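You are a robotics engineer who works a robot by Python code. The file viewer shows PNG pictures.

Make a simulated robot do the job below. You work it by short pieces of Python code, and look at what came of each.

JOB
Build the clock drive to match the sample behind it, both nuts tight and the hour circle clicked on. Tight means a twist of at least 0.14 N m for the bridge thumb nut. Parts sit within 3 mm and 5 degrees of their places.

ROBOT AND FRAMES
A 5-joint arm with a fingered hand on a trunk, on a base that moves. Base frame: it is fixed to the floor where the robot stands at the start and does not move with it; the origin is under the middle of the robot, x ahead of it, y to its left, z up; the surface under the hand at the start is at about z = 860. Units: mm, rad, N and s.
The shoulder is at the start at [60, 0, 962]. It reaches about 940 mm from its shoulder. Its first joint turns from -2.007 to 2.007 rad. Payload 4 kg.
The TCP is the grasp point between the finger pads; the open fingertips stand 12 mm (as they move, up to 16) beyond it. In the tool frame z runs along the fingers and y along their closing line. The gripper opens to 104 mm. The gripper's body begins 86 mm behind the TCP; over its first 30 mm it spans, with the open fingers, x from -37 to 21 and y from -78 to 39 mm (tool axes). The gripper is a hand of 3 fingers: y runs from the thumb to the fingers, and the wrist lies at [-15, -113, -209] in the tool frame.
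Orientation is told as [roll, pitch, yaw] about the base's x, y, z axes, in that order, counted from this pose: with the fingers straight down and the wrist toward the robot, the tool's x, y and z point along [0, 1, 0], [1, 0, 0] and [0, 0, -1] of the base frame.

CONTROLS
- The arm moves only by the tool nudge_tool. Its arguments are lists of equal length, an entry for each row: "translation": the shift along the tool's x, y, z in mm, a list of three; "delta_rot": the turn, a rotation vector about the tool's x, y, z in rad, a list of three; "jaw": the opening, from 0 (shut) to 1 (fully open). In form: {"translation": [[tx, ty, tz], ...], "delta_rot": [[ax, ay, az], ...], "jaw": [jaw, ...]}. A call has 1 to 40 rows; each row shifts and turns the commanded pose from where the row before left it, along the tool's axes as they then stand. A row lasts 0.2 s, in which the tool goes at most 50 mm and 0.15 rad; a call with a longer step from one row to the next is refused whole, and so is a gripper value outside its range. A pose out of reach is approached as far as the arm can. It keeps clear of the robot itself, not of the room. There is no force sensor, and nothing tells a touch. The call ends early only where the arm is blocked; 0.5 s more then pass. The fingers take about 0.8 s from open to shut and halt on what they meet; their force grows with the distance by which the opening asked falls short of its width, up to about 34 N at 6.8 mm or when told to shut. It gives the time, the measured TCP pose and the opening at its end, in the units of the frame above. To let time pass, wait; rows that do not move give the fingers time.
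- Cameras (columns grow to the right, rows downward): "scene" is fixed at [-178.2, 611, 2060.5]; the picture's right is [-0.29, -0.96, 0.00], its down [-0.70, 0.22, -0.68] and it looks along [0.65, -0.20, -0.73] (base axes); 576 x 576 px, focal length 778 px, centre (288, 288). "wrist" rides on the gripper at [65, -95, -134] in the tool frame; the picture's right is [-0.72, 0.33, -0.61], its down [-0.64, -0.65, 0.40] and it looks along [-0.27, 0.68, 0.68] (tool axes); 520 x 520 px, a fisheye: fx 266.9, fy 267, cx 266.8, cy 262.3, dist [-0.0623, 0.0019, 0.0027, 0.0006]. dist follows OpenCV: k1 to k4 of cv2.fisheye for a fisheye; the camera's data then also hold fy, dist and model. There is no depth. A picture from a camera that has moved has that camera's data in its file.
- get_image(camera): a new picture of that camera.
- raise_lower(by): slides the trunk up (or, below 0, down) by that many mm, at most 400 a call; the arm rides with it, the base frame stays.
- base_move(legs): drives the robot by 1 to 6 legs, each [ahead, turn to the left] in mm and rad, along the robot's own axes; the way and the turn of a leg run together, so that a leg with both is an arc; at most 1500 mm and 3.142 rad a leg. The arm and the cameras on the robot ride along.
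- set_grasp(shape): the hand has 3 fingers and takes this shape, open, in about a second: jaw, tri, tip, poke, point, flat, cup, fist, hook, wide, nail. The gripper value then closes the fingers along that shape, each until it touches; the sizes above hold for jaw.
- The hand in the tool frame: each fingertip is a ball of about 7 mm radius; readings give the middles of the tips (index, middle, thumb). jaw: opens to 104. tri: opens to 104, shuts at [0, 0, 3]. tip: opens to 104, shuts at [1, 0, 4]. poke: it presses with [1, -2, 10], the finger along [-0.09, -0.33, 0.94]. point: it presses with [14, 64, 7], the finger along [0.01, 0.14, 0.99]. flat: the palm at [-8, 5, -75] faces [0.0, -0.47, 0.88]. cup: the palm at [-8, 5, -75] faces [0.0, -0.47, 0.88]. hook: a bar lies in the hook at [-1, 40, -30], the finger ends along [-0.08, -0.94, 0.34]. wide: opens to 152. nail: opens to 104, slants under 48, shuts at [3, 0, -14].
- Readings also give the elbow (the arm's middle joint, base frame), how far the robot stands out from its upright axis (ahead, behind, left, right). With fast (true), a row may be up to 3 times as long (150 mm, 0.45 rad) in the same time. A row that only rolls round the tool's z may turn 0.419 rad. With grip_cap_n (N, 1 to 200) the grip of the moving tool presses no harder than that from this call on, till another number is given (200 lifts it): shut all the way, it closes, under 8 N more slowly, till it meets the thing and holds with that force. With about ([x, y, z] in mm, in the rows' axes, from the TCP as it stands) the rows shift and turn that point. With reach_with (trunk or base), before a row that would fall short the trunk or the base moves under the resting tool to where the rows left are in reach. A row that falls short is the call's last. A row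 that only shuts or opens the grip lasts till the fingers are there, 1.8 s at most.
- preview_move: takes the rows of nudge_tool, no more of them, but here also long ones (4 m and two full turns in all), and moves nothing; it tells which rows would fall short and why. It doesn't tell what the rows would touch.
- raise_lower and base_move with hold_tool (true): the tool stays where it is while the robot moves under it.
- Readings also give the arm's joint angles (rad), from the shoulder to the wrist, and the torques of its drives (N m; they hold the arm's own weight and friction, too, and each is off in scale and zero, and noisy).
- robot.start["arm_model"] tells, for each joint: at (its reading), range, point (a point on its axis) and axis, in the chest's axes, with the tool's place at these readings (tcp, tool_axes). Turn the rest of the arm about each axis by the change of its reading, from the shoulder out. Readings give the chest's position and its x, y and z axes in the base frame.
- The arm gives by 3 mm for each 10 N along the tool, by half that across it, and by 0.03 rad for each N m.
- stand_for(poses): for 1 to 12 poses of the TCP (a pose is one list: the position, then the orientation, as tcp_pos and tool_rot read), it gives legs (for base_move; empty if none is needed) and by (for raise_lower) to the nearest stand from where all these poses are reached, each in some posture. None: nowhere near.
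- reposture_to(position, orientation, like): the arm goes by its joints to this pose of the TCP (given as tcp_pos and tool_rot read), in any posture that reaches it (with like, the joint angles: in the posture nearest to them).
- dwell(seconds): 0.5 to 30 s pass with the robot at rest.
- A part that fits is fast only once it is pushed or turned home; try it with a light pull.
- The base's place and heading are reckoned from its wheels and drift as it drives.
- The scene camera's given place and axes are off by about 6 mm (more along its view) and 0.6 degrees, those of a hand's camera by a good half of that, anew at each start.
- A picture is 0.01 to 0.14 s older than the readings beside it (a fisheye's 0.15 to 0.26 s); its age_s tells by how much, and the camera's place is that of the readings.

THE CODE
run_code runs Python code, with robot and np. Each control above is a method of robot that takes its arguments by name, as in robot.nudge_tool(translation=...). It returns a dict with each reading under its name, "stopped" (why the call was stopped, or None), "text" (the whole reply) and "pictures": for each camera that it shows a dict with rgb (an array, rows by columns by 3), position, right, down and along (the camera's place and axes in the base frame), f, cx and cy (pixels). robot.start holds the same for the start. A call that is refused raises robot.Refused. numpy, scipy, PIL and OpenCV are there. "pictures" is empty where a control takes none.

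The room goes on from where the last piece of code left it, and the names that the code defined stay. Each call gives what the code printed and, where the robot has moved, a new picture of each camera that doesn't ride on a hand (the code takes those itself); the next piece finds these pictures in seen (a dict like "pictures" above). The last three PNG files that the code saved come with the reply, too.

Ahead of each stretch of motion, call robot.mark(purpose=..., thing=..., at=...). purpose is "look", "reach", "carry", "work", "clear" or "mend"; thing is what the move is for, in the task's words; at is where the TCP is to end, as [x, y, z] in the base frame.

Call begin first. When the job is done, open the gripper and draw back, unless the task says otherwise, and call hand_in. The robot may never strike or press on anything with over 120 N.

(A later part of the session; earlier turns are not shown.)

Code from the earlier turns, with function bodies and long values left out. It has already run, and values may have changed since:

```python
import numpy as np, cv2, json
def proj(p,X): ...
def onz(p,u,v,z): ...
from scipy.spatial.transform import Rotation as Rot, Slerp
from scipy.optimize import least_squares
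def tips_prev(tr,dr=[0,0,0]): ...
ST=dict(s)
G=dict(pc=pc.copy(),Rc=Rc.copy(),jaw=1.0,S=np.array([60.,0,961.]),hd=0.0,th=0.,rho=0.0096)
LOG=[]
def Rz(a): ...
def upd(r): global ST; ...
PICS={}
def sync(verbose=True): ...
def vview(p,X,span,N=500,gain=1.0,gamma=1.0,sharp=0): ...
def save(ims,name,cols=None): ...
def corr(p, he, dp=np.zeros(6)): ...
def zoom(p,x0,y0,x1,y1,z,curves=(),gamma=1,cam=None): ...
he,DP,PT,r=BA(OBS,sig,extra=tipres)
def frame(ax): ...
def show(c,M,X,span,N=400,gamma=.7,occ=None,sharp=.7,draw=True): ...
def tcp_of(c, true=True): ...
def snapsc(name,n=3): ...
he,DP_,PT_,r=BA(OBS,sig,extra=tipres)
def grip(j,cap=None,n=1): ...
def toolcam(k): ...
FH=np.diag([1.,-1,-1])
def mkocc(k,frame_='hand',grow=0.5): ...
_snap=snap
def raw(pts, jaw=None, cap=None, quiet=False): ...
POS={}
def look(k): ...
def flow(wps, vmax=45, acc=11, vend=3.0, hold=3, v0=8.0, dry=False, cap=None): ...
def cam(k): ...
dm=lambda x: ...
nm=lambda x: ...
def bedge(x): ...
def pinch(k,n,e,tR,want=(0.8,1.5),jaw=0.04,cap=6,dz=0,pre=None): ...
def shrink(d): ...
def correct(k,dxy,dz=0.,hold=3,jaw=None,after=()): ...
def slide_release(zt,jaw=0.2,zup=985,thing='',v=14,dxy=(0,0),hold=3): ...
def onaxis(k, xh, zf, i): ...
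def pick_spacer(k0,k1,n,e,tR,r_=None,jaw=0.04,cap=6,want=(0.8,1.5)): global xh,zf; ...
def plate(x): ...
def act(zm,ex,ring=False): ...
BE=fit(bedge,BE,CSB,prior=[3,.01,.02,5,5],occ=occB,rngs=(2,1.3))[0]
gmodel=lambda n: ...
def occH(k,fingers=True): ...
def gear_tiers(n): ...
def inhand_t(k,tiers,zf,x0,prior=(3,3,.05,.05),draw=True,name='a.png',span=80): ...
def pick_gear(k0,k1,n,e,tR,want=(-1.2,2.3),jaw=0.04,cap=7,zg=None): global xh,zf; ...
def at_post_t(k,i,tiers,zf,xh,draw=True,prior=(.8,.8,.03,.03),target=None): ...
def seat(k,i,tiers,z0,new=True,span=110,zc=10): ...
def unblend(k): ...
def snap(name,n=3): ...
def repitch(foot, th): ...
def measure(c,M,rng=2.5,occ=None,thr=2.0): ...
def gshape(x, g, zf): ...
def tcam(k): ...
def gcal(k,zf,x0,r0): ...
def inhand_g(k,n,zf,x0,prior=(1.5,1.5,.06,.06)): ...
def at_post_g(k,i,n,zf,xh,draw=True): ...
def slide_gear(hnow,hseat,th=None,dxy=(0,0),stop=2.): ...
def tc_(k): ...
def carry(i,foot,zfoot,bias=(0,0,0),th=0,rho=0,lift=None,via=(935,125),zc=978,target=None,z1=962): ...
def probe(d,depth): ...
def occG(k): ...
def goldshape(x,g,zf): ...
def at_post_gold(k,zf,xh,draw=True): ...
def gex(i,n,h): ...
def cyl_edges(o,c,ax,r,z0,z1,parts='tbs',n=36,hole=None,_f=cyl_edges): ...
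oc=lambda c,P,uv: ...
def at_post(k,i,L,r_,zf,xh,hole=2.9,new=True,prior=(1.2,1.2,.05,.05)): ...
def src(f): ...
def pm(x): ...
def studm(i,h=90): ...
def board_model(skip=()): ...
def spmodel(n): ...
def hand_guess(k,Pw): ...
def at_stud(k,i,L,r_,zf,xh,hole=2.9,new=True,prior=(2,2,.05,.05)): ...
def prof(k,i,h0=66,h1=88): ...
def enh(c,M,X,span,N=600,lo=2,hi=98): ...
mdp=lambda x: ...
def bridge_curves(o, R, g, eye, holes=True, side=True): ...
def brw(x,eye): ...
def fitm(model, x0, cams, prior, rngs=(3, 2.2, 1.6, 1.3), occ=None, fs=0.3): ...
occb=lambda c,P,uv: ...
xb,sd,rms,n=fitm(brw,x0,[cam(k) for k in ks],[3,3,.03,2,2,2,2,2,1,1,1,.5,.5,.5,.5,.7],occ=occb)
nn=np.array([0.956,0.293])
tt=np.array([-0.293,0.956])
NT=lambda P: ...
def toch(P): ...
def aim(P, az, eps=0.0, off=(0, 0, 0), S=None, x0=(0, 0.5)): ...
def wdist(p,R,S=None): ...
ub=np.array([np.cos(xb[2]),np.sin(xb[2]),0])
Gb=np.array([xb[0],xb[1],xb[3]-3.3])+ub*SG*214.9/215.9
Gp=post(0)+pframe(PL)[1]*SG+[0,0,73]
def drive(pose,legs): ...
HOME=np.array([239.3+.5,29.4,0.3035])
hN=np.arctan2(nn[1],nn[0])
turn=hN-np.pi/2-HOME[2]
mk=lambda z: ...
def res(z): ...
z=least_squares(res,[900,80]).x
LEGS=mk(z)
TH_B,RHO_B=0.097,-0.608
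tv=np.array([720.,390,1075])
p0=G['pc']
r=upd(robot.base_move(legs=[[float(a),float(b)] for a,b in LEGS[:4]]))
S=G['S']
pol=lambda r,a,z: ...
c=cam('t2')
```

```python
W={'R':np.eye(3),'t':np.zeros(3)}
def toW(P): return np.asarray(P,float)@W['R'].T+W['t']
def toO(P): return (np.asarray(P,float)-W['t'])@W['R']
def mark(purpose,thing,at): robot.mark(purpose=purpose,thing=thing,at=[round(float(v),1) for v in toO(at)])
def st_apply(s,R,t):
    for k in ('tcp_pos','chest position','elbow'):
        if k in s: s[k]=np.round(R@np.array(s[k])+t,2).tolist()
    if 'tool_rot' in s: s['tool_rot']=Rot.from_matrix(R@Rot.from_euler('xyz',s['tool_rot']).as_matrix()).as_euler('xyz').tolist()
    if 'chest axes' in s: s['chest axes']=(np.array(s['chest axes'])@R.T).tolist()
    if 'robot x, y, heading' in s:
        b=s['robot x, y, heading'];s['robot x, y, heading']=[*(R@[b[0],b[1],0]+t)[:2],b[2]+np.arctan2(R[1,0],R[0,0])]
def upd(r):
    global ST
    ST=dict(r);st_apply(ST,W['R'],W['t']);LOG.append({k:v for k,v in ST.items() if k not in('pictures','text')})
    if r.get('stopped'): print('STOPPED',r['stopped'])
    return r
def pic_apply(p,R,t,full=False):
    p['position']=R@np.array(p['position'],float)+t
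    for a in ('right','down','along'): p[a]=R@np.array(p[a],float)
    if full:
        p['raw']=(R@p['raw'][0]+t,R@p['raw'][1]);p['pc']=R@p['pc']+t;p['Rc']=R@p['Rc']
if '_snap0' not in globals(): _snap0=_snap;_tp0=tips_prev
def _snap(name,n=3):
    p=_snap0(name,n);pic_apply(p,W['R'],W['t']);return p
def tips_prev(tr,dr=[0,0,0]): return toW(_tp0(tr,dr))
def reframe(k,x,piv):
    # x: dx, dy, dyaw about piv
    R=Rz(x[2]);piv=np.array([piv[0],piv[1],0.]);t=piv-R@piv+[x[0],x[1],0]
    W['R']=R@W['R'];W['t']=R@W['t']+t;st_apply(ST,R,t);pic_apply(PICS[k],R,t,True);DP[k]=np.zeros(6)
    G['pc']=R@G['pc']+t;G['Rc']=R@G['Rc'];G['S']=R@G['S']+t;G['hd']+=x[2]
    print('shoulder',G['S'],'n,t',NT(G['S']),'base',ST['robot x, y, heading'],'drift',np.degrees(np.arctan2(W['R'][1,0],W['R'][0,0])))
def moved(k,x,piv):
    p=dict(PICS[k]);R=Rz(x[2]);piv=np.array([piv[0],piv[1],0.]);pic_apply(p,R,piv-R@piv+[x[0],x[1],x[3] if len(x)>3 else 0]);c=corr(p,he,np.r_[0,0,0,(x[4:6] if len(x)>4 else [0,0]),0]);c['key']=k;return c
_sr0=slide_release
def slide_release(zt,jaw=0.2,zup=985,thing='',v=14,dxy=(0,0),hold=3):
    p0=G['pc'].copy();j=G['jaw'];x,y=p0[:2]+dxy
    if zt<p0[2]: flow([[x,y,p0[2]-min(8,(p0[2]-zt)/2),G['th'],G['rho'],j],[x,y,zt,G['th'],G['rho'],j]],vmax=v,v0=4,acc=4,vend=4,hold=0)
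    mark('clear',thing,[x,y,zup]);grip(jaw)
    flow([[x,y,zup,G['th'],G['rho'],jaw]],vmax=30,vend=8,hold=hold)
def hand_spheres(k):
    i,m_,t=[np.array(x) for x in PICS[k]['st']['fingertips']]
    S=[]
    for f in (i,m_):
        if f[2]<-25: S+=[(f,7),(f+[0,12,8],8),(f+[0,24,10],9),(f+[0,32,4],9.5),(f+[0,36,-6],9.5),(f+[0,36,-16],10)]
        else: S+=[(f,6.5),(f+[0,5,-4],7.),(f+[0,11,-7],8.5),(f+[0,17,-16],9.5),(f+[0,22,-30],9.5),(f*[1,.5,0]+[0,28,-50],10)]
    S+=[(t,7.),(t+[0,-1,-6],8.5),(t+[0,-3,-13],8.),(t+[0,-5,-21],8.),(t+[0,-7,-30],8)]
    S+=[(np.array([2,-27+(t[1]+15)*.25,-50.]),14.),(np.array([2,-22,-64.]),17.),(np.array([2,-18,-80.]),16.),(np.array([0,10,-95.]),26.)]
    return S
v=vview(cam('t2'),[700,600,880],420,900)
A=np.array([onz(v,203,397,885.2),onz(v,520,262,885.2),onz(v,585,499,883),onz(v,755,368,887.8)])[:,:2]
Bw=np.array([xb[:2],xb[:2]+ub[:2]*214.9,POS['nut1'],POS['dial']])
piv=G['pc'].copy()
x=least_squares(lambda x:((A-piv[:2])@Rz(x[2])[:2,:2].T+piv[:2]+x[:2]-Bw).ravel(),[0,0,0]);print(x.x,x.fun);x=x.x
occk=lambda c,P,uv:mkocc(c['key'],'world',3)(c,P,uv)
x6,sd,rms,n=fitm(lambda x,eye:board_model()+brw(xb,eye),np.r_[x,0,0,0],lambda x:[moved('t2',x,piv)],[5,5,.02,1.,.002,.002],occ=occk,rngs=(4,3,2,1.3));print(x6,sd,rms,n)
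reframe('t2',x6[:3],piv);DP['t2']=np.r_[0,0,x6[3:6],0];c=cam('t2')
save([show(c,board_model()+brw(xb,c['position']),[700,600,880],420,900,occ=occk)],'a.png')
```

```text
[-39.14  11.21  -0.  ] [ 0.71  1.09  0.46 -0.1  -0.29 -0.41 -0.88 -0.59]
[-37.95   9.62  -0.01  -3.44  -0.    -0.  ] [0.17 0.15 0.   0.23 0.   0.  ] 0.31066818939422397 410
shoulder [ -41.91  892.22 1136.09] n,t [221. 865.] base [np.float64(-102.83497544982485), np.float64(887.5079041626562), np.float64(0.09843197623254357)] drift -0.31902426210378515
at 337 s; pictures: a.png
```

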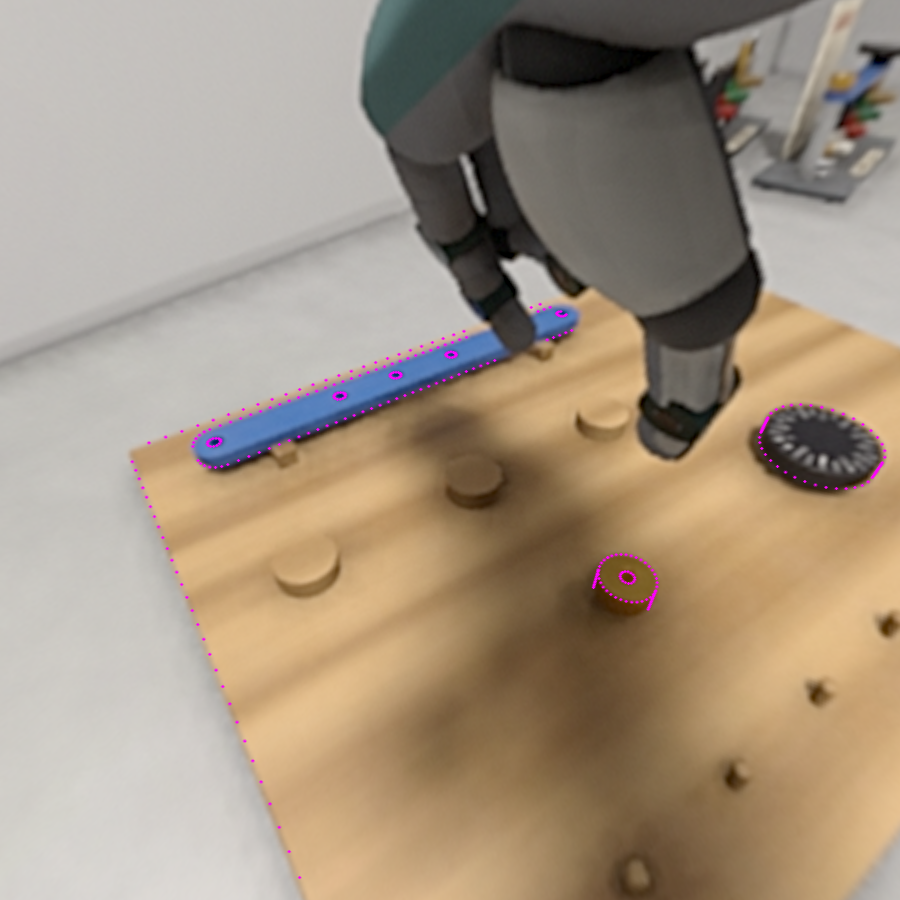

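```python
b=np.array(ST['robot x, y, heading']);cp=np.array(ST['chest position']);b0=np.array([cp[0],cp[1],G['hd']])
def res(z):
    e=drive(b0,[z]);s=e[:2]+60*np.array([np.cos(e[2]),np.sin(e[2])]);return [s@nn-298,s@tt-867]
leg=least_squares(res,[79,.2]).x;print(leg)
mark('reach','bridge',Gb)
r=upd(robot.base_move(legs=[leg.tolist()],hold_tool=True));print(r['text'])
sync();print(NT(G['S']))
look('t3');piv=G['pc'].copy()
x6,sd,rms,n=fitm(lambda x,eye:board_model()+brw(xb,eye),[0,0,0,-3,0,0],lambda x:[moved('t3',x,piv)],[5,5,.02,1.,.002,.002],occ=occk,rngs=(6,5,4,3,2,1.3));print(x6,sd,rms,n)
c=moved('t3',x6,piv)
save([show(c,board_model()+brw(xb,c['position']),[700,600,880],420,900,occ=occk)],'a.png')
```

```text
[76.08  0.18]
time_s: 338.0
tcp_pos: [668.9, 588.8, 964.9]
tool_rot: [-0.405, 0.001, 0.071]
gripper_width: 47.3
shape: tip
fingertips: [[0.6, 30.9, 4.1], [-9.1, -3.0, -46.4], [-0.1, -32.8, 2.5]]
joint angles: [0.562, 0.827, 0.0, 1.36, 0.0, 0.208, -0.62]
joint torques: [0.89, -24.16, -0.23, -6.23, -0.1, -0.99, -0.09]
elbow: [267.2, 774.5, 1336.4]
trunk travel left (down, up): [-649.0, 341.0]
robot x, y, heading: [-43.4, 877.5, 0.151]
stands out: [718.0, 286.0, 326.0, 405.0]
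chest position: [-46.4, 875.3, 1136.3]
chest axes: [[0.9888, 0.1491, 0.0], [-0.1491, 0.9888, 0.0001], [0.0, -0.0001, 1.0]]
cut short: leg 1
sync [630.42 598.32 965.01] S [ -23.35  897.52 1136.3 ] th,rho 0.1004 -0.6191
[241. 865.]
[ 0.86  0.74  0.   -3.2  -0.   -0.  ] [0.21 0.17 0.   0.25 0.   0.  ] 0.3229785019881954 409
at 338 s; pictures: scene, a.png
```

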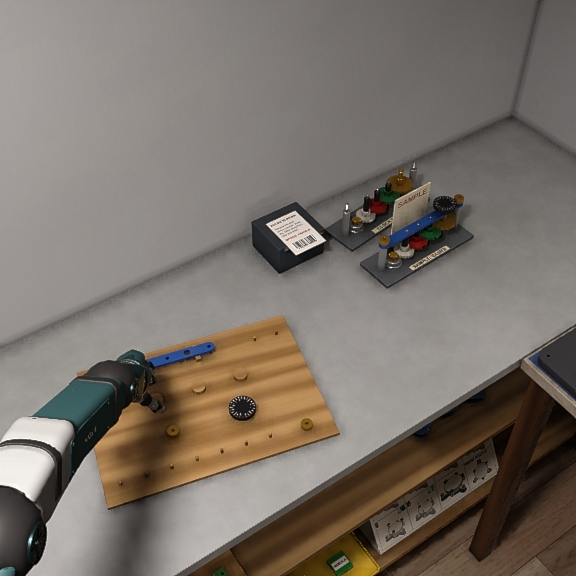

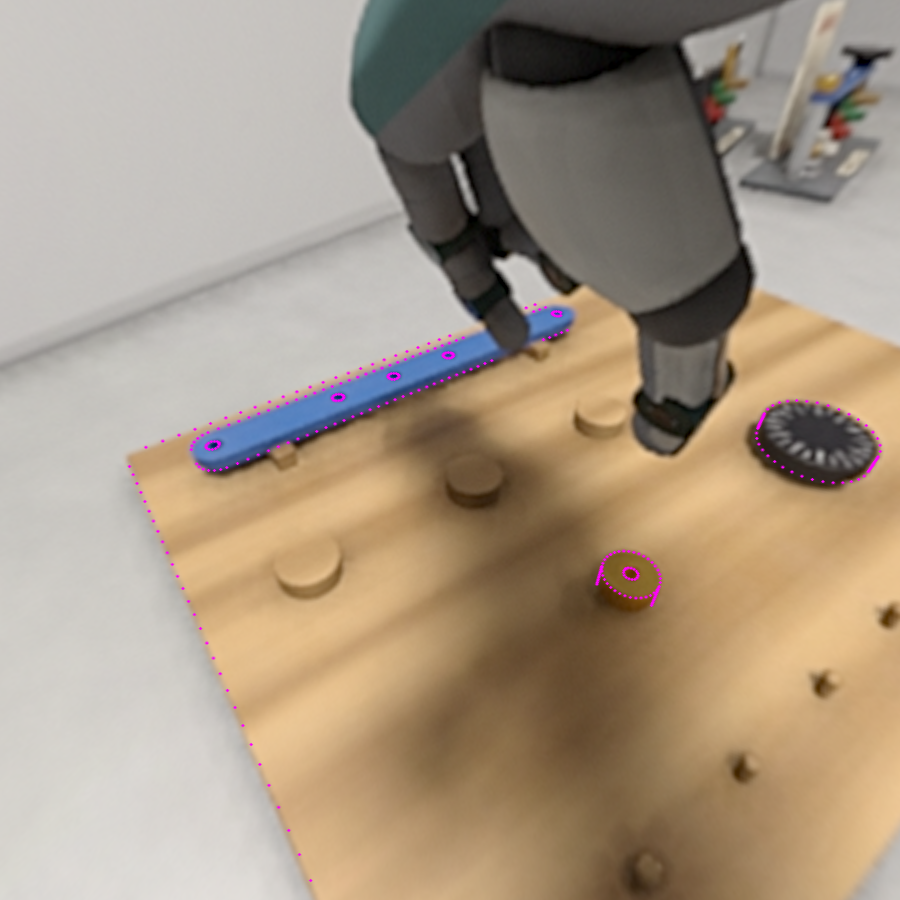

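```python
reframe('t3',x6[:3],piv)
cp=np.array(ST['chest position']);b0=np.array([cp[0],cp[1],G['hd']])
leg=least_squares(res,[57,.13]).x;print(leg)
mark('reach','bridge',Gb)
r=upd(robot.base_move(legs=[leg.tolist()]));print(r['text'])
sync();print(NT(G['S']))
look('t4');piv=G['pc'].copy()
x6,sd,rms,n=fitm(lambda x,eye:board_model()+brw(xb,eye),[0,0,0,-3,0,0],lambda x:[moved('t4',x,piv)],[8,8,.02,1.,.002,.002],occ=occk,rngs=(8,6,5,4,3,2,1.3));print(x6,sd,rms,n)
c=moved('t4',x6,piv)
save([show(c,board_model()+brw(xb,c['position']),[700,600,880],420,900,occ=occk)],'a.png')
```

```text
shoulder [ -22.77  897.67 1136.3 ] n,t [241. 865.] base [np.float64(-79.12122209683906), np.float64(891.1869508653775), np.float64(0.1463279185525295)] drift -0.26769054848143314
[56.35  0.12]
time_s: 339.2
tcp_pos: [753.4, 689.6, 964.2]
tool_rot: [-0.406, 0.002, 0.194]
gripper_width: 47.3
shape: tip
fingertips: [[0.6, 30.9, 4.1], [-9.1, -3.0, -46.4], [-0.1, -32.8, 2.5]]
joint angles: [0.56, 0.827, 0.0, 1.36, 0.0, 0.209, -0.62]
joint torques: [1.02, -23.95, -0.33, -6.65, -0.12, -0.81, -0.02]
elbow: [327.2, 823.0, 1337.3]
trunk travel left (down, up): [-649.0, 341.0]
robot x, y, heading: [8.0, 886.8, 0.273]
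stands out: [719.0, 286.0, 326.0, 404.0]
chest position: [8.8, 886.5, 1134.9]
chest axes: [[0.9632, 0.2687, -0.0007], [-0.2687, 0.9632, -0.0002], [0.0006, 0.0004, 1.0]]
sync [715.48 700.   965.35] S [  30.99  915.79 1134.86] th,rho 0.1003 -0.6192
[298. 866.]
[-2.   -5.66 -0.   -2.38 -0.   -0.  ] [0.34 0.26 0.   0.31 0.   0.  ] 0.3626366872813266 331
at 339 s; pictures: scene, a.png
```

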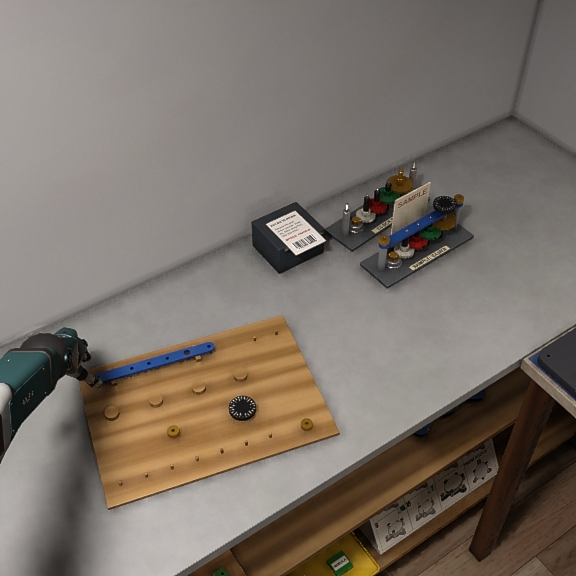

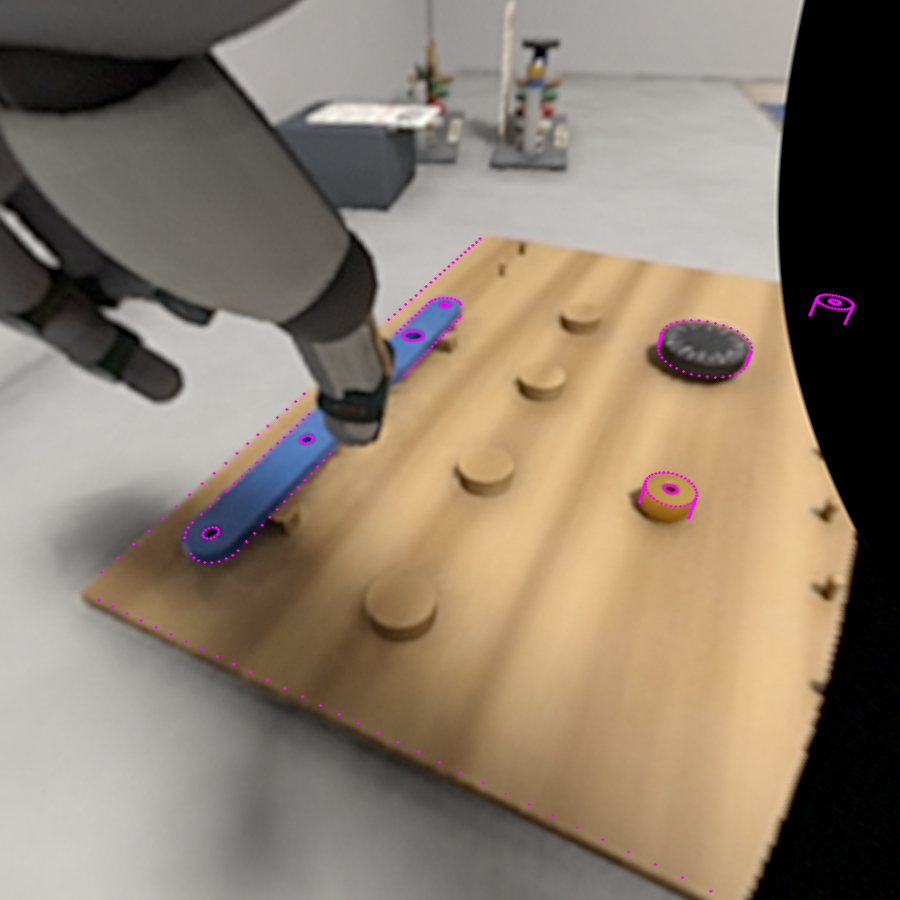

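```python
reframe('t4',x6[:3],piv)
TIPM=np.array([0.3,0,3.5]);EPS=0.03
p,thb,rhob,R=aim(Gb+[0,0,6.5],xb[2]+np.pi/2,EPS,TIPM,x0=(0.1,-.6));print(p,thb,rhob,wdist(p,R))
mark('reach','bridge',p)
p0=G['pc']
flow([[*(p+[-8,22,48]),thb,rhob,.44],[*(p+[0,1,16]),thb,rhob,.44],[*p,thb,rhob,.44]])
def see_bridge(k,new=True):
    if new: look(k)
    piv=G['pc'].copy();hs=lambda c,P,uv:mkocc(c['key'],'world',2)(c,P,uv)
    x,sd,rms,n=fitm(lambda x,eye:brw(xb,eye)+bedge(BE),[0,0,0,-2,0,0],lambda x:[moved(k,x,piv)],[4,4,.008,2.,.003,.003],occ=hs,rngs=(6,4,3,2,1.3));print(x,sd,rms,n)
    c=moved(k,x,piv);tp,tR=tcp_of(c);tips=np.array(ST['fingertips'])
    Rb=Rz(xb[2]);o=np.array([xb[0],xb[1],xb[3]])
    print('index, thumb in bridge frame',[(Rb.T@(tp+tR@t_-o)).round(1) for t_ in tips[[0,2]]],'closing az - normal deg',np.degrees(np.arctan2(tR[1,1],tR[0,1])-xb[2]-np.pi/2))
    balls=[]
    for t_ in tips[[0,2]]:
        P=tp+tR@t_;a,b,ax=frame(P-c['position']);an=np.linspace(0,2*np.pi,30);balls.append(P+7*(np.outer(np.cos(an),a)+np.outer(np.sin(an),b)))
    save([show(c,brw(xb,c['position'])+bedge(BE),Gb+ub*-15,250,700,occ=hs),show(c,brw(xb,c['position'])+balls,Gb,80,700)],'a.png')
    return x,tp,tR,piv
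x6,tp,tR,piv=see_bridge('t5')
```

```text
shoulder [  29.84  912.84 1134.86] n,t [296. 864.] base [np.float64(-28.8821800732187), np.float64(897.5286423008034), np.float64(0.2643713513004872)] drift -0.49438515338313194
[761.98 588.17 891.71] 0.12713873489449232 -0.5981030811641966 665.2265606052963
t 341.5 tcp [762.69, 589.09, 890.0] err [ 0.7  0.9 -1.7] rot err [-1.  4.  2.] w 46.2 chest z 1135.7 tq [0.74, -27.72, -0.17, -6.77, -0.12, -0.91, -0.06]
[ 0.64  1.32  0.   -3.5  -0.   -0.01] [0.26 0.15 0.   0.33 0.   0.  ] 0.3747393397127679 194
index, thumb in bridge frame [array([105.8,  30.9,   0.1]), array([105.4, -29.6,  -0.6])] closing az - normal deg 0.26552444147819737
at 342 s; pictures: scene, a.png
```

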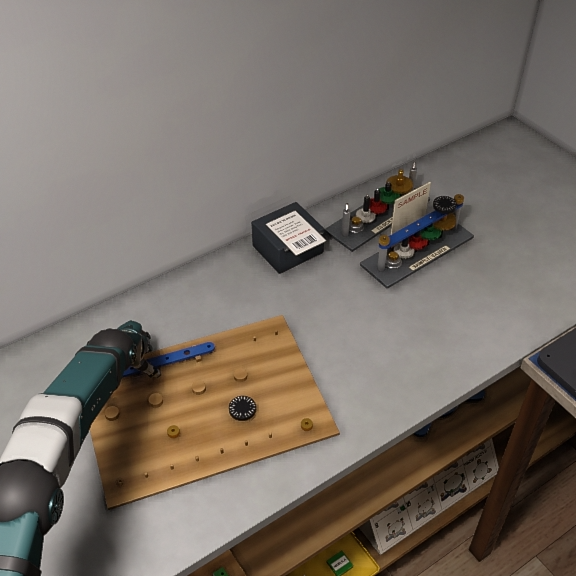

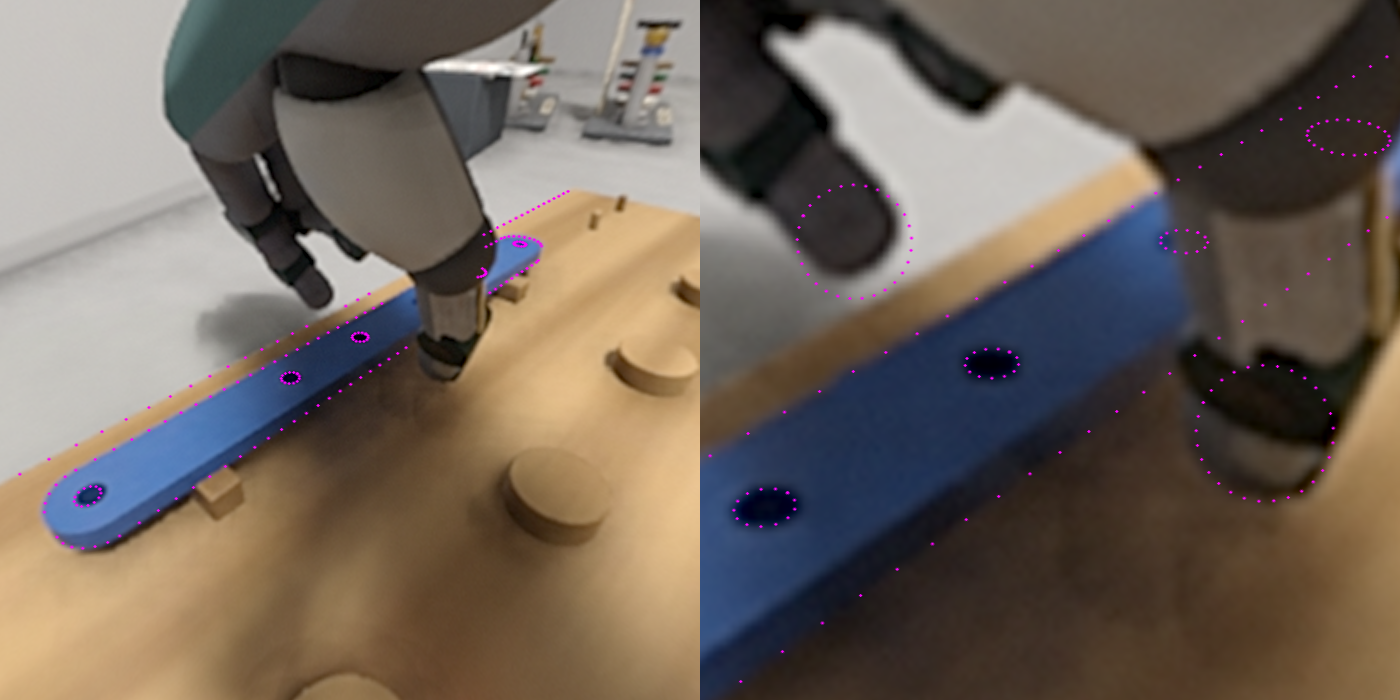

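```python
hs=lambda c,P,uv:mkocc(c['key'],'world',2)(c,P,uv)
def occall(c,P,uv): return hs(c,P,uv) if c['key'][0]=='t' else occb(c,P,uv)
old=[cam(k) for k in ['v4','v5','e1','h1','f1','g1','k1']]
PV={k:PICS[k]['pc'].copy() for k in ('t2','t4','t5')}
def cams_(x): return old+[moved('t5',x[16:22],PV['t5']),moved('t2',x[22:28],PV['t2']),moved('t4',x[28:34],PV['t4'])]
x0=np.r_[xb,x6,[0,0,0,-3.4,0,0],[0,0,0,-2.4,0,0]]
x,sd,rms,n=fitm(lambda x,eye:brw(x[:16],eye),x0,cams_,[1,1,.005,.5,1,1,1,1,1,1,1,.3,.3,.3,.3,.4]+[3,3,.006,2,.004,.004]*3,occ=occall,rngs=(3,2.5,2,1.5,1.3))
print(x[:16],sd[:16],x[16:22],sd[16:22],x[22:],rms,n)
c=moved('t5',x[16:22],PV['t5']);tp,tR=tcp_of(c);Rb=Rz(x[2]);o=np.array([x[0],x[1],x[3]])
tips=np.array(ST['fingertips']);print(tips,[(Rb.T@(tp+tR@t_-o)).round(1) for t_ in tips[[0,2]]])
save([show(c,brw(x[:16],c['position']),o+ub*25,100,800,gamma=.6,occ=hs),show(c,brw(x[:16],c['position']),Gb+ub*20,110,800,gamma=.5,occ=hs)],'a.png')
xb2=x[:16].copy()
```

```text
[755.9  693.14  -1.51 885.2   20.82   6.57  -0.34  -0.25   2.98   2.95   5.75  63.58  96.23 132.02 170.97 214.8 ] [0.06 0.1  0.   0.04 0.08 0.06 0.09 0.14 0.04 0.03 0.05 0.11 0.12 0.13 0.12 0.14] [ 3.1   1.78  0.   -0.71 -0.    0.02] [0.63 0.13 0.   0.76 0.   0.01] [-0.07  0.83 -0.   -2.43 -0.   -0.    0.55 -0.15  0.   -1.98 -0.   -0.  ] 0.23625777968790498 1515
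[[  0.1  29.5   5. ]
 [ -9.1  -3.  -46.4]
 [  0.1 -31.    3.3]] [array([105.2,  30.8,  -0.5]), array([104.8, -29.7,   0.4])]
at 342 s; pictures: a.png
```

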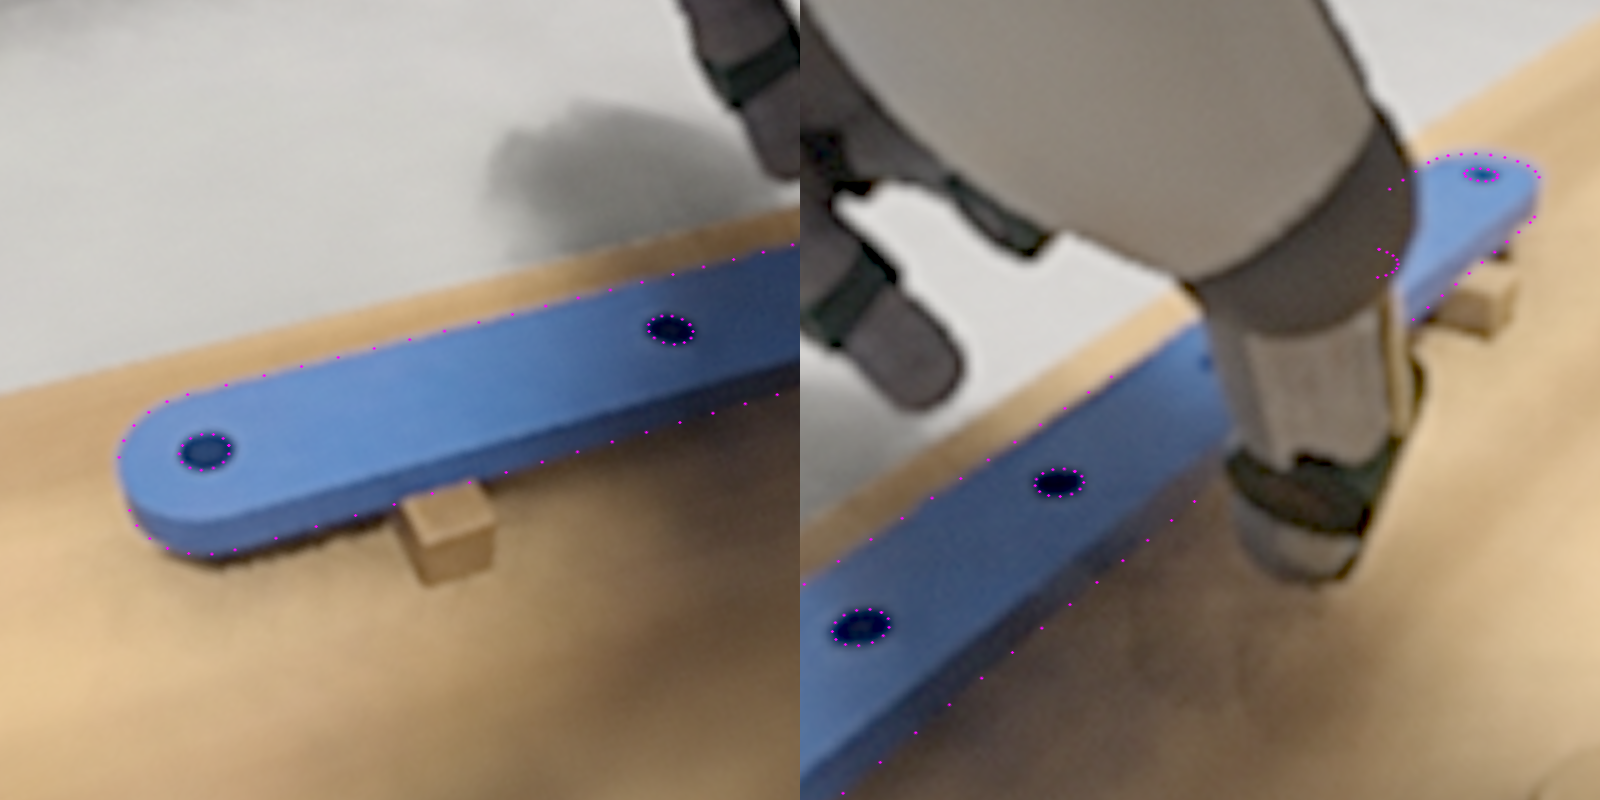

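```python
xb=xb2;ub=np.array([np.cos(xb[2]),np.sin(xb[2]),0]);vb=np.array([-ub[1],ub[0],0])
d=ub*1.1-vb*0.4+[0,0,-3.6];p0=G['pc'].copy()
raw([[*(p0+d*.55),G['th'],G['rho'],.38],[*(p0+d),G['th'],G['rho'],.31]])
grip(0.0,cap=20);raw([G['pc']]*2,quiet=True);print(ST['fingertips'])
look('t6');piv=G['pc'].copy()
x6,sd,rms,n=fitm(lambda x,eye:brw(xb,eye),x[16:22],lambda x:[moved('t6',x,piv)],[3,3,.02,2.,.02,.02],occ=hs,rngs=(5,4,3,2,1.3));print(x6,sd,rms,n)
c=moved('t6',x6,piv);tp,tR=tcp_of(c);Rb=Rz(xb[2]);o=np.array([xb[0],xb[1],xb[3]])
tips=np.array(ST['fingertips']);print([(Rb.T@(tp+tR@t_-o)).round(1) for t_ in tips[[0,2]]])
save([show(c,brw(xb,c['position']),Gb+ub*-15,250,700,occ=hs),show(c,brw(xb,c['position']),Gb,70,700,gamma=.5,occ=hs)],'a.png')
```

```text
t 342.4 tcp [760.37, 587.31, 888.1] err [-1.3  0.3 -0. ] rot err [-3.  4.  2.] w 35.0 chest z 1135.7 tq [0.87, -27.12, -0.17, -7.04, -0.09, -0.83, -0.04]
grip t 343.9 w 17.9 [[0.3, 15.3, 3.9], [-8.3, -4.9, -51.7], [-1.5, -15.3, 2.2]]
[[0.3, 15.3, 3.9], [-9.8, -3.4, -56.7], [-0.2, -15.7, 1.2]]
[ 1.89  0.46  0.02 -0.01 -0.    0.02] [0.55 0.11 0.   0.7  0.   0.01] 0.287276468451247 156
[array([106.9,  14.8,  -3.1]), array([106.8, -16.2,  -0.6])]
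at 344 s; pictures: scene, a.png
```

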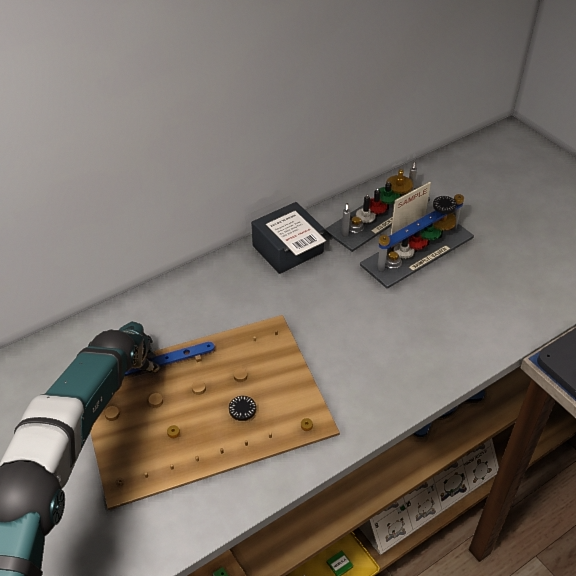

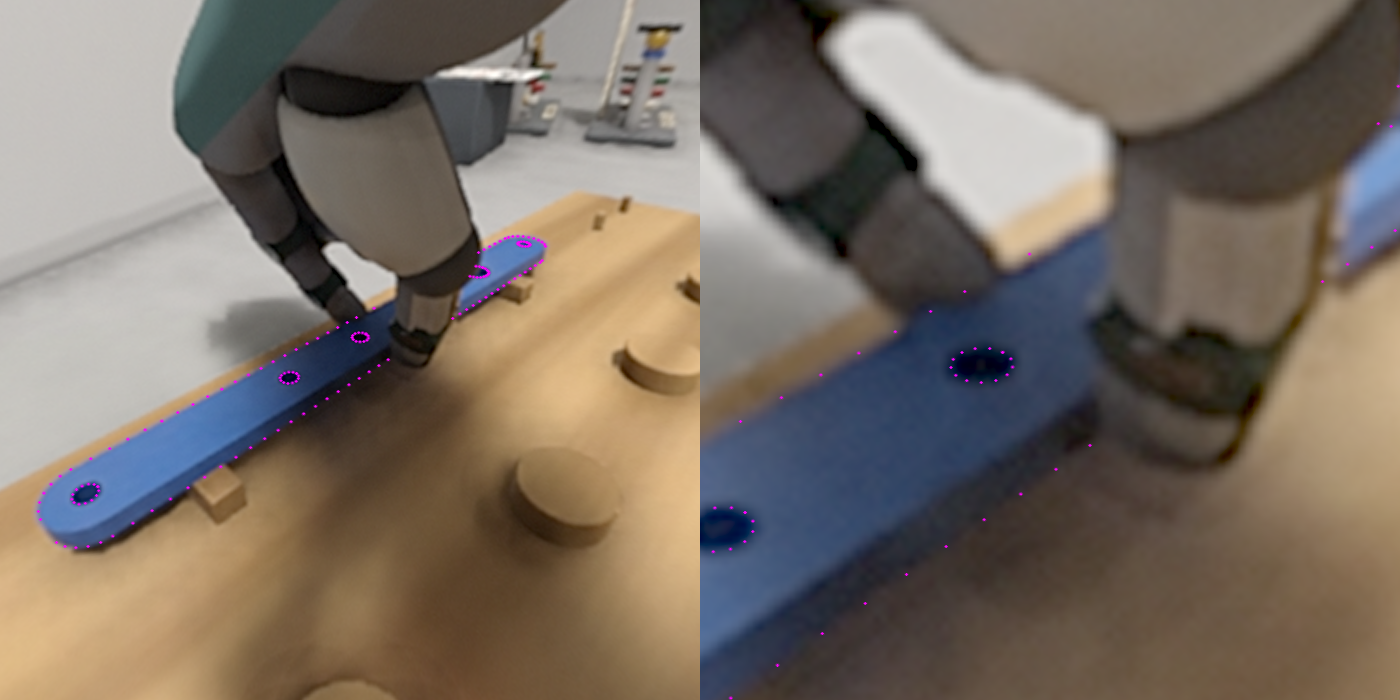

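```python
mark('mend','bridge',G['pc']-[0,0,2.5])
Pm=G['pc']+G['Rc']@TIPM;az=np.arctan2(G['Rc'][1,1],G['Rc'][0,1])
p,thb,rhob,R=aim(Pm+[0,0,-2.3]-ub*0.3,az,0.045,TIPM,x0=(thb,rhob));print(p-G['pc'],thb,rhob)
grip(0.26)
p0=G['pc'].copy()
raw([[*(p0+(p-p0)*.6),(G['th']+thb)/2,(G['rho']+rhob)/2,.26],[*p,thb,rhob,.26]]+[[*p,thb,rhob,.26]]*2)
def tips_on_bridge(k,x0):
    look(k);piv=G['pc'].copy()
    x6,sd,rms,n=fitm(lambda x,eye:brw(xb,eye),x0,lambda x:[moved(k,x,piv)],[3,3,.02,2.,.02,.01],occ=hs,rngs=(5,4,3,2,1.3));print(x6,sd,rms,n)
    c=moved(k,x6,piv);tp,tR=tcp_of(c);Rb=Rz(xb[2]);o=np.array([xb[0],xb[1],xb[3]])
    tips=np.array(ST['fingertips']);print(tips[[0,2]],[(Rb.T@(tp+tR@t_-o)).round(1) for t_ in tips[[0,2]]])
    save([show(c,brw(xb,c['position']),Gb+ub*-15,250,700,occ=hs),show(c,brw(xb,c['position']),Gb,70,700,gamma=.5,occ=hs)],'a.png')
    return x6,c
x6,c=tips_on_bridge('t7',[1.5,.5,.02,-1,0,0.01])
```

```text
[-0.07  0.32 -2.31] 0.14365573947529833 -0.5973206582490834
grip t 345.7 w 28.1 [[1.6, 21.5, 3.5], [-8.9, -4.3, -48.8], [0.3, -20.5, 3.0]]
t 346.7 tcp [762.07, 586.79, 884.9] err [ 0.5 -0.6 -0.9] rot err [-1.  5.  0.] w 28.6 chest z 1135.7 tq [0.75, -27.74, -0.23, -6.92, -0.09, -0.9, -0.03]
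[ 2.33  0.56  0.01 -0.22 -0.    0.02] [0.57 0.11 0.   0.76 0.   0.01] 0.3139519246283583 146
[[  1.6  21.5   3.5]
 [  0.3 -20.5   3. ]] [array([105.7,  21.7,  -5.3]), array([106.9, -20.3,  -5.2])]
at 347 s; pictures: scene, a.png
```

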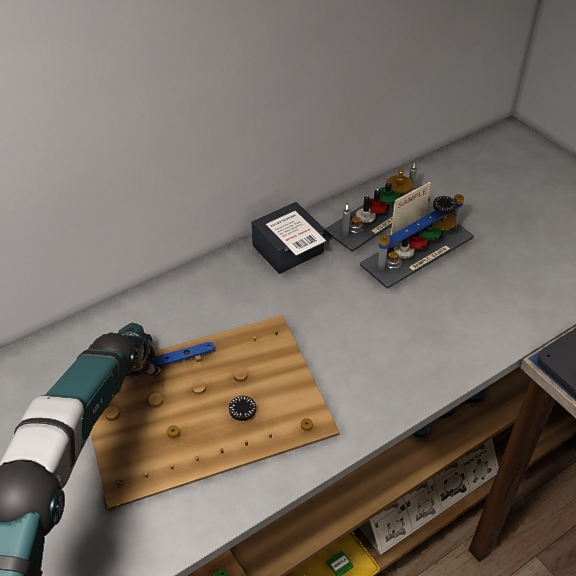

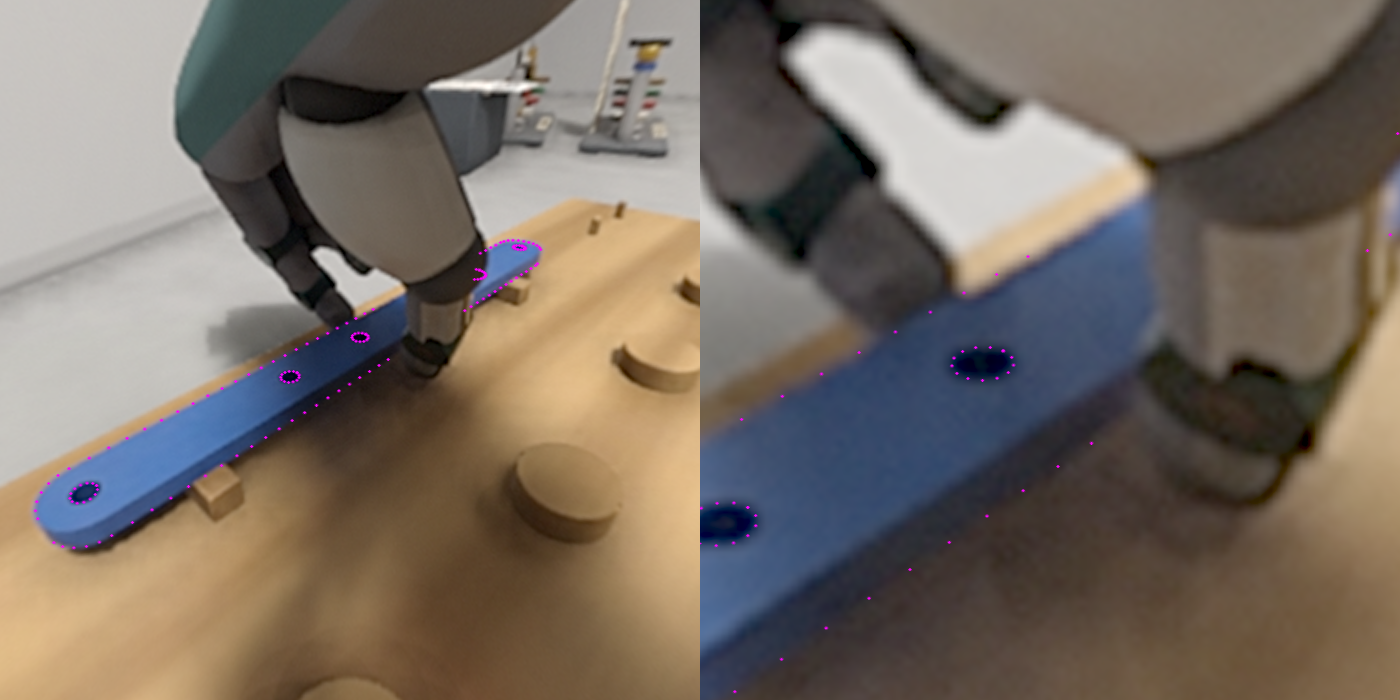

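```python
mark('carry','bridge',Gp)
grip(0.0,cap=20)
p0=G['pc'].copy();raw([p0+[0,0,z] for z in (2,5,9,12,12,12,12)]);print(ST['fingertips'])
GB=xb[4:].copy()
def br_tool(y):
    # bridge pose in the hand frame: y = grasp-point position (3), rotation vector (3)
    R=Rot.from_rotvec(y[3:6]).as_matrix()@RB0;return y[:3]-R@np.array([106.5,0,0]),R
def br_inhand(k,y0,prior=(2,2,2,.05,.03,.05),rngs=(5,4,3,2,1.3),draw=True):
    h=toolcam(k);occ=mkocc(k,'hand',2);md=lambda y,eye:bridge_curves(*br_tool(y),GB,eye)
    y,sd,rms,n=fitm(md,y0,[h],prior,occ=occ,rngs=rngs)
    o,R=br_tool(y);Rw=PICS[k]['Rc']@FH@R
    print(k,'grasp pt',y[:3],'rot deg',np.degrees(y[3:]),'sd',sd[:3],np.degrees(sd[3:]),'rms %.2f'%rms,n,'| far end up %.2f deg, roll %.2f deg, yaw %.2f'%(np.degrees(Rw[2,0]),np.degrees(Rw[2,1]),np.degrees(np.arctan2(Rw[1,0],Rw[0,0]))))
    if draw: save([show(h,md(y,h['position']),o+R@[75,0,0],250,800,occ=occ)],'a.png')
    return y
tp,tR=tcp_of(c);RB0=FH@tR.T@Rz(xb[2]);y0=np.r_[FH@tR.T@(np.array([xb[0],xb[1],xb[3]])+ub*106.5-tp),0,0,0];print(y0)
look('t8');yb=br_inhand('t8',y0)
```

```text
grip t 348.0 w 18.2 [[0.0, 15.2, 3.8], [-7.3, -4.0, -53.3], [0.2, -15.8, 1.9]]
t 349.6 tcp [761.28, 588.0, 897.4] err [-0.3  0.6 -0.4] rot err [1. 6. 5.] w 19.6 chest z 1135.7 tq [0.74, -27.93, -0.36, -7.1, -0.15, -1.03, -0.02]
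[[9.3, 14.3, 3.8], [-7.8, -1.9, -57.6], [1.3, -16.7, 1.9]]
[-1.34  0.09  1.47  0.    0.    0.  ]
t8 grasp pt [-0.63  1.77  4.53] rot deg [17.84 -0.18  7.37] sd [0.22 0.48 0.43] [0.67 0.28 0.55] rms 0.53 106 | far end up -0.17 deg, roll -17.60 deg, yaw -87.41
at 350 s; pictures: scene, a.png
```

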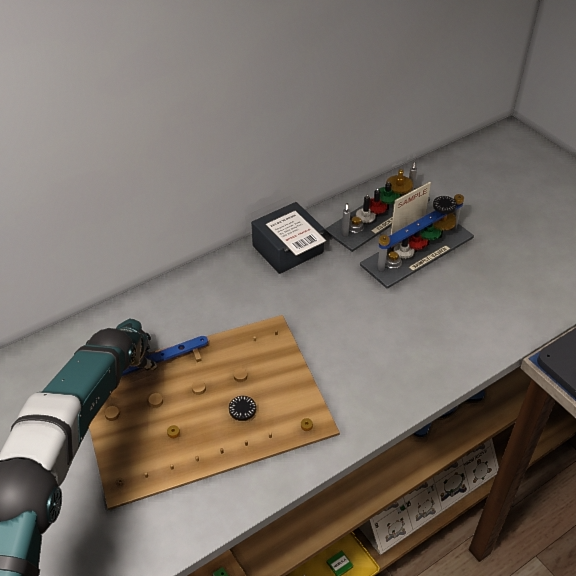

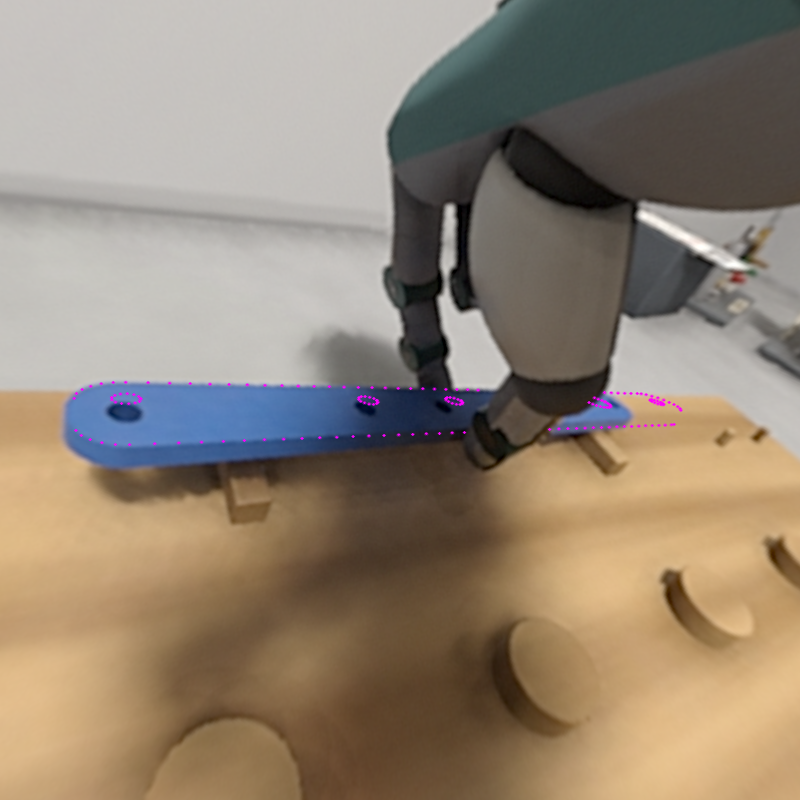

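```python
h=toolcam('t8');o_,R_=br_tool(yb);v=vview(h,o_+R_@[75,0,0],250,800)
obs=[(0,124,412),(1,365,407),(2,444,407),(5,612,406)]
S_=[0,*GB[7:12]]
def res(y):
    o,R=br_tool(y);return np.r_[np.concatenate([proj(v,o+R@[S_[i],0,0])-[a,b] for i,a,b in obs]),(y[:3]-y0[:3]-[4,0,0])*.3,y[3]*10]
y1=least_squares(res,y0);print(y1.x,y1.fun)
yb=br_inhand('t8',y1.x,prior=(3,3,3,.15,.1,.15),rngs=(6,5,4,3,2,1.3))
```

```text
[ 3.19 -0.03  0.85 -0.   -0.1   0.11] [-0.1  -0.74  0.64  1.25 -0.65  0.28  0.13 -0.82  0.16 -0.04 -0.19 -0.  ]
t8 grasp pt [ 3.22 -0.19  1.  ] rot deg [ 1.13 -5.3   7.08] sd [0.07 0.16 0.18] [0.38 0.09 0.25] rms 0.38 139 | far end up -5.32 deg, roll -2.18 deg, yaw -80.88
at 350 s; pictures: a.png
```

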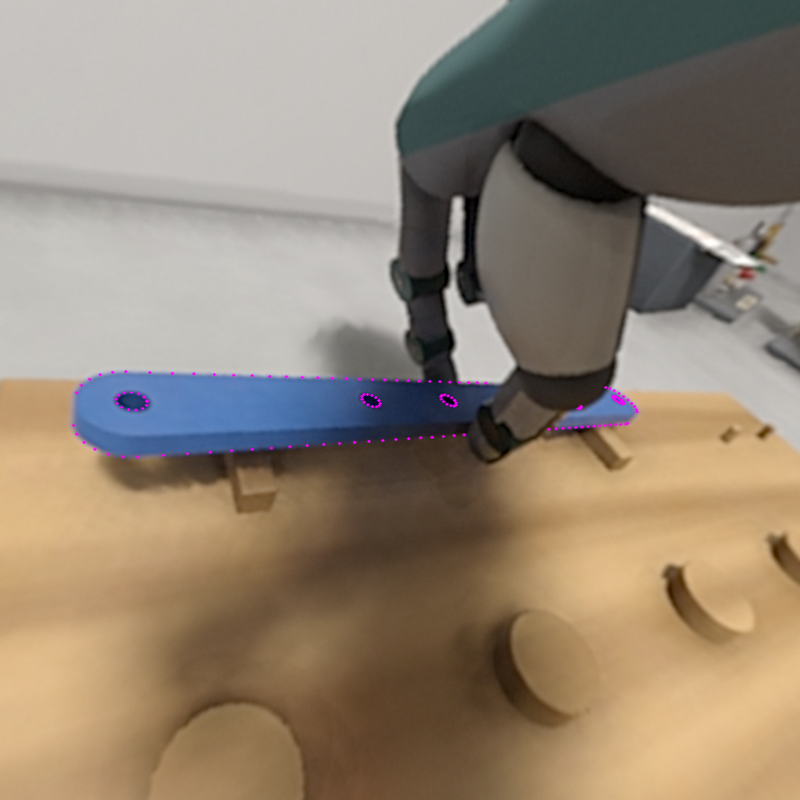

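```python
r=upd(robot.dwell(seconds=2.0));print(ST['fingertips'],ST['gripper_width'])
look('t9');yb2=br_inhand('t9',yb,prior=(3,3,3,.1,.1,.1),rngs=(8,6,5,4,3,2,1.3))
```

```text
[[16.3, 11.2, 2.8], [-7.8, -1.9, -57.6], [0.8, -15.0, 2.2]] 22.7
t9 grasp pt [ 2.02 -4.58 -4.52] rot deg [ 0.61 -7.96  9.17] sd [0.24 0.53 0.66] [1.59 0.27 1.02] rms 0.53 88 | far end up -7.95 deg, roll -2.27 deg, yaw -78.72
at 352 s; pictures: scene, a.png
```

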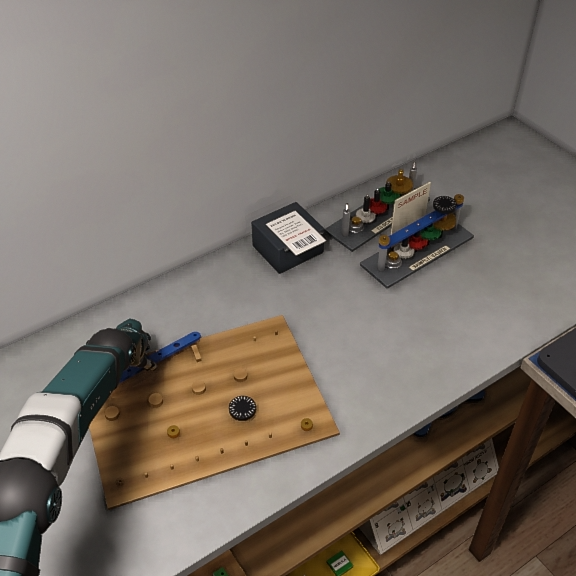

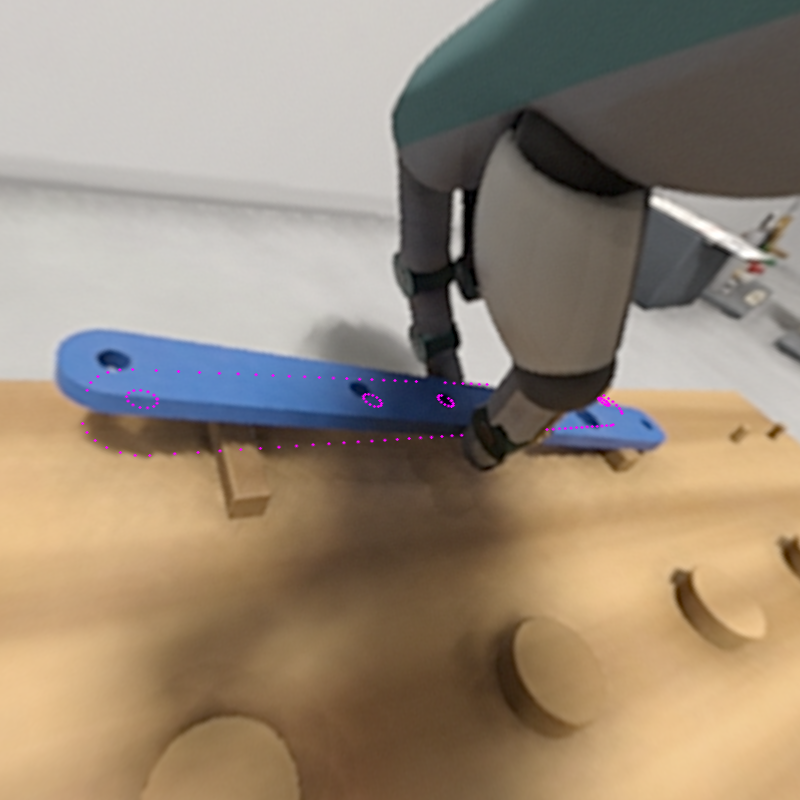

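```python
look('t10')
mark('mend','bridge',G['pc'])
r=grip(0.0,cap=7,n=3)
look('t11');snapsc('sc6')
h=toolcam('t8');o_,R_=br_tool(yb);X_=o_+R_@[75,0,0]
save([vview(toolcam(k),X_,270,700,gamma=.7) for k in ('t10','t11')],'a.png')
save([zoom(cam('sc6'),70,300,250,420,5)],'b.png')
```

```text
grip t 352.6 w 17.6 [[0.2, 14.6, 4.7], [-7.8, -1.9, -57.6], [4.3, -16.3, 3.0]]
at 353 s; pictures: scene, a.png, b.png
```

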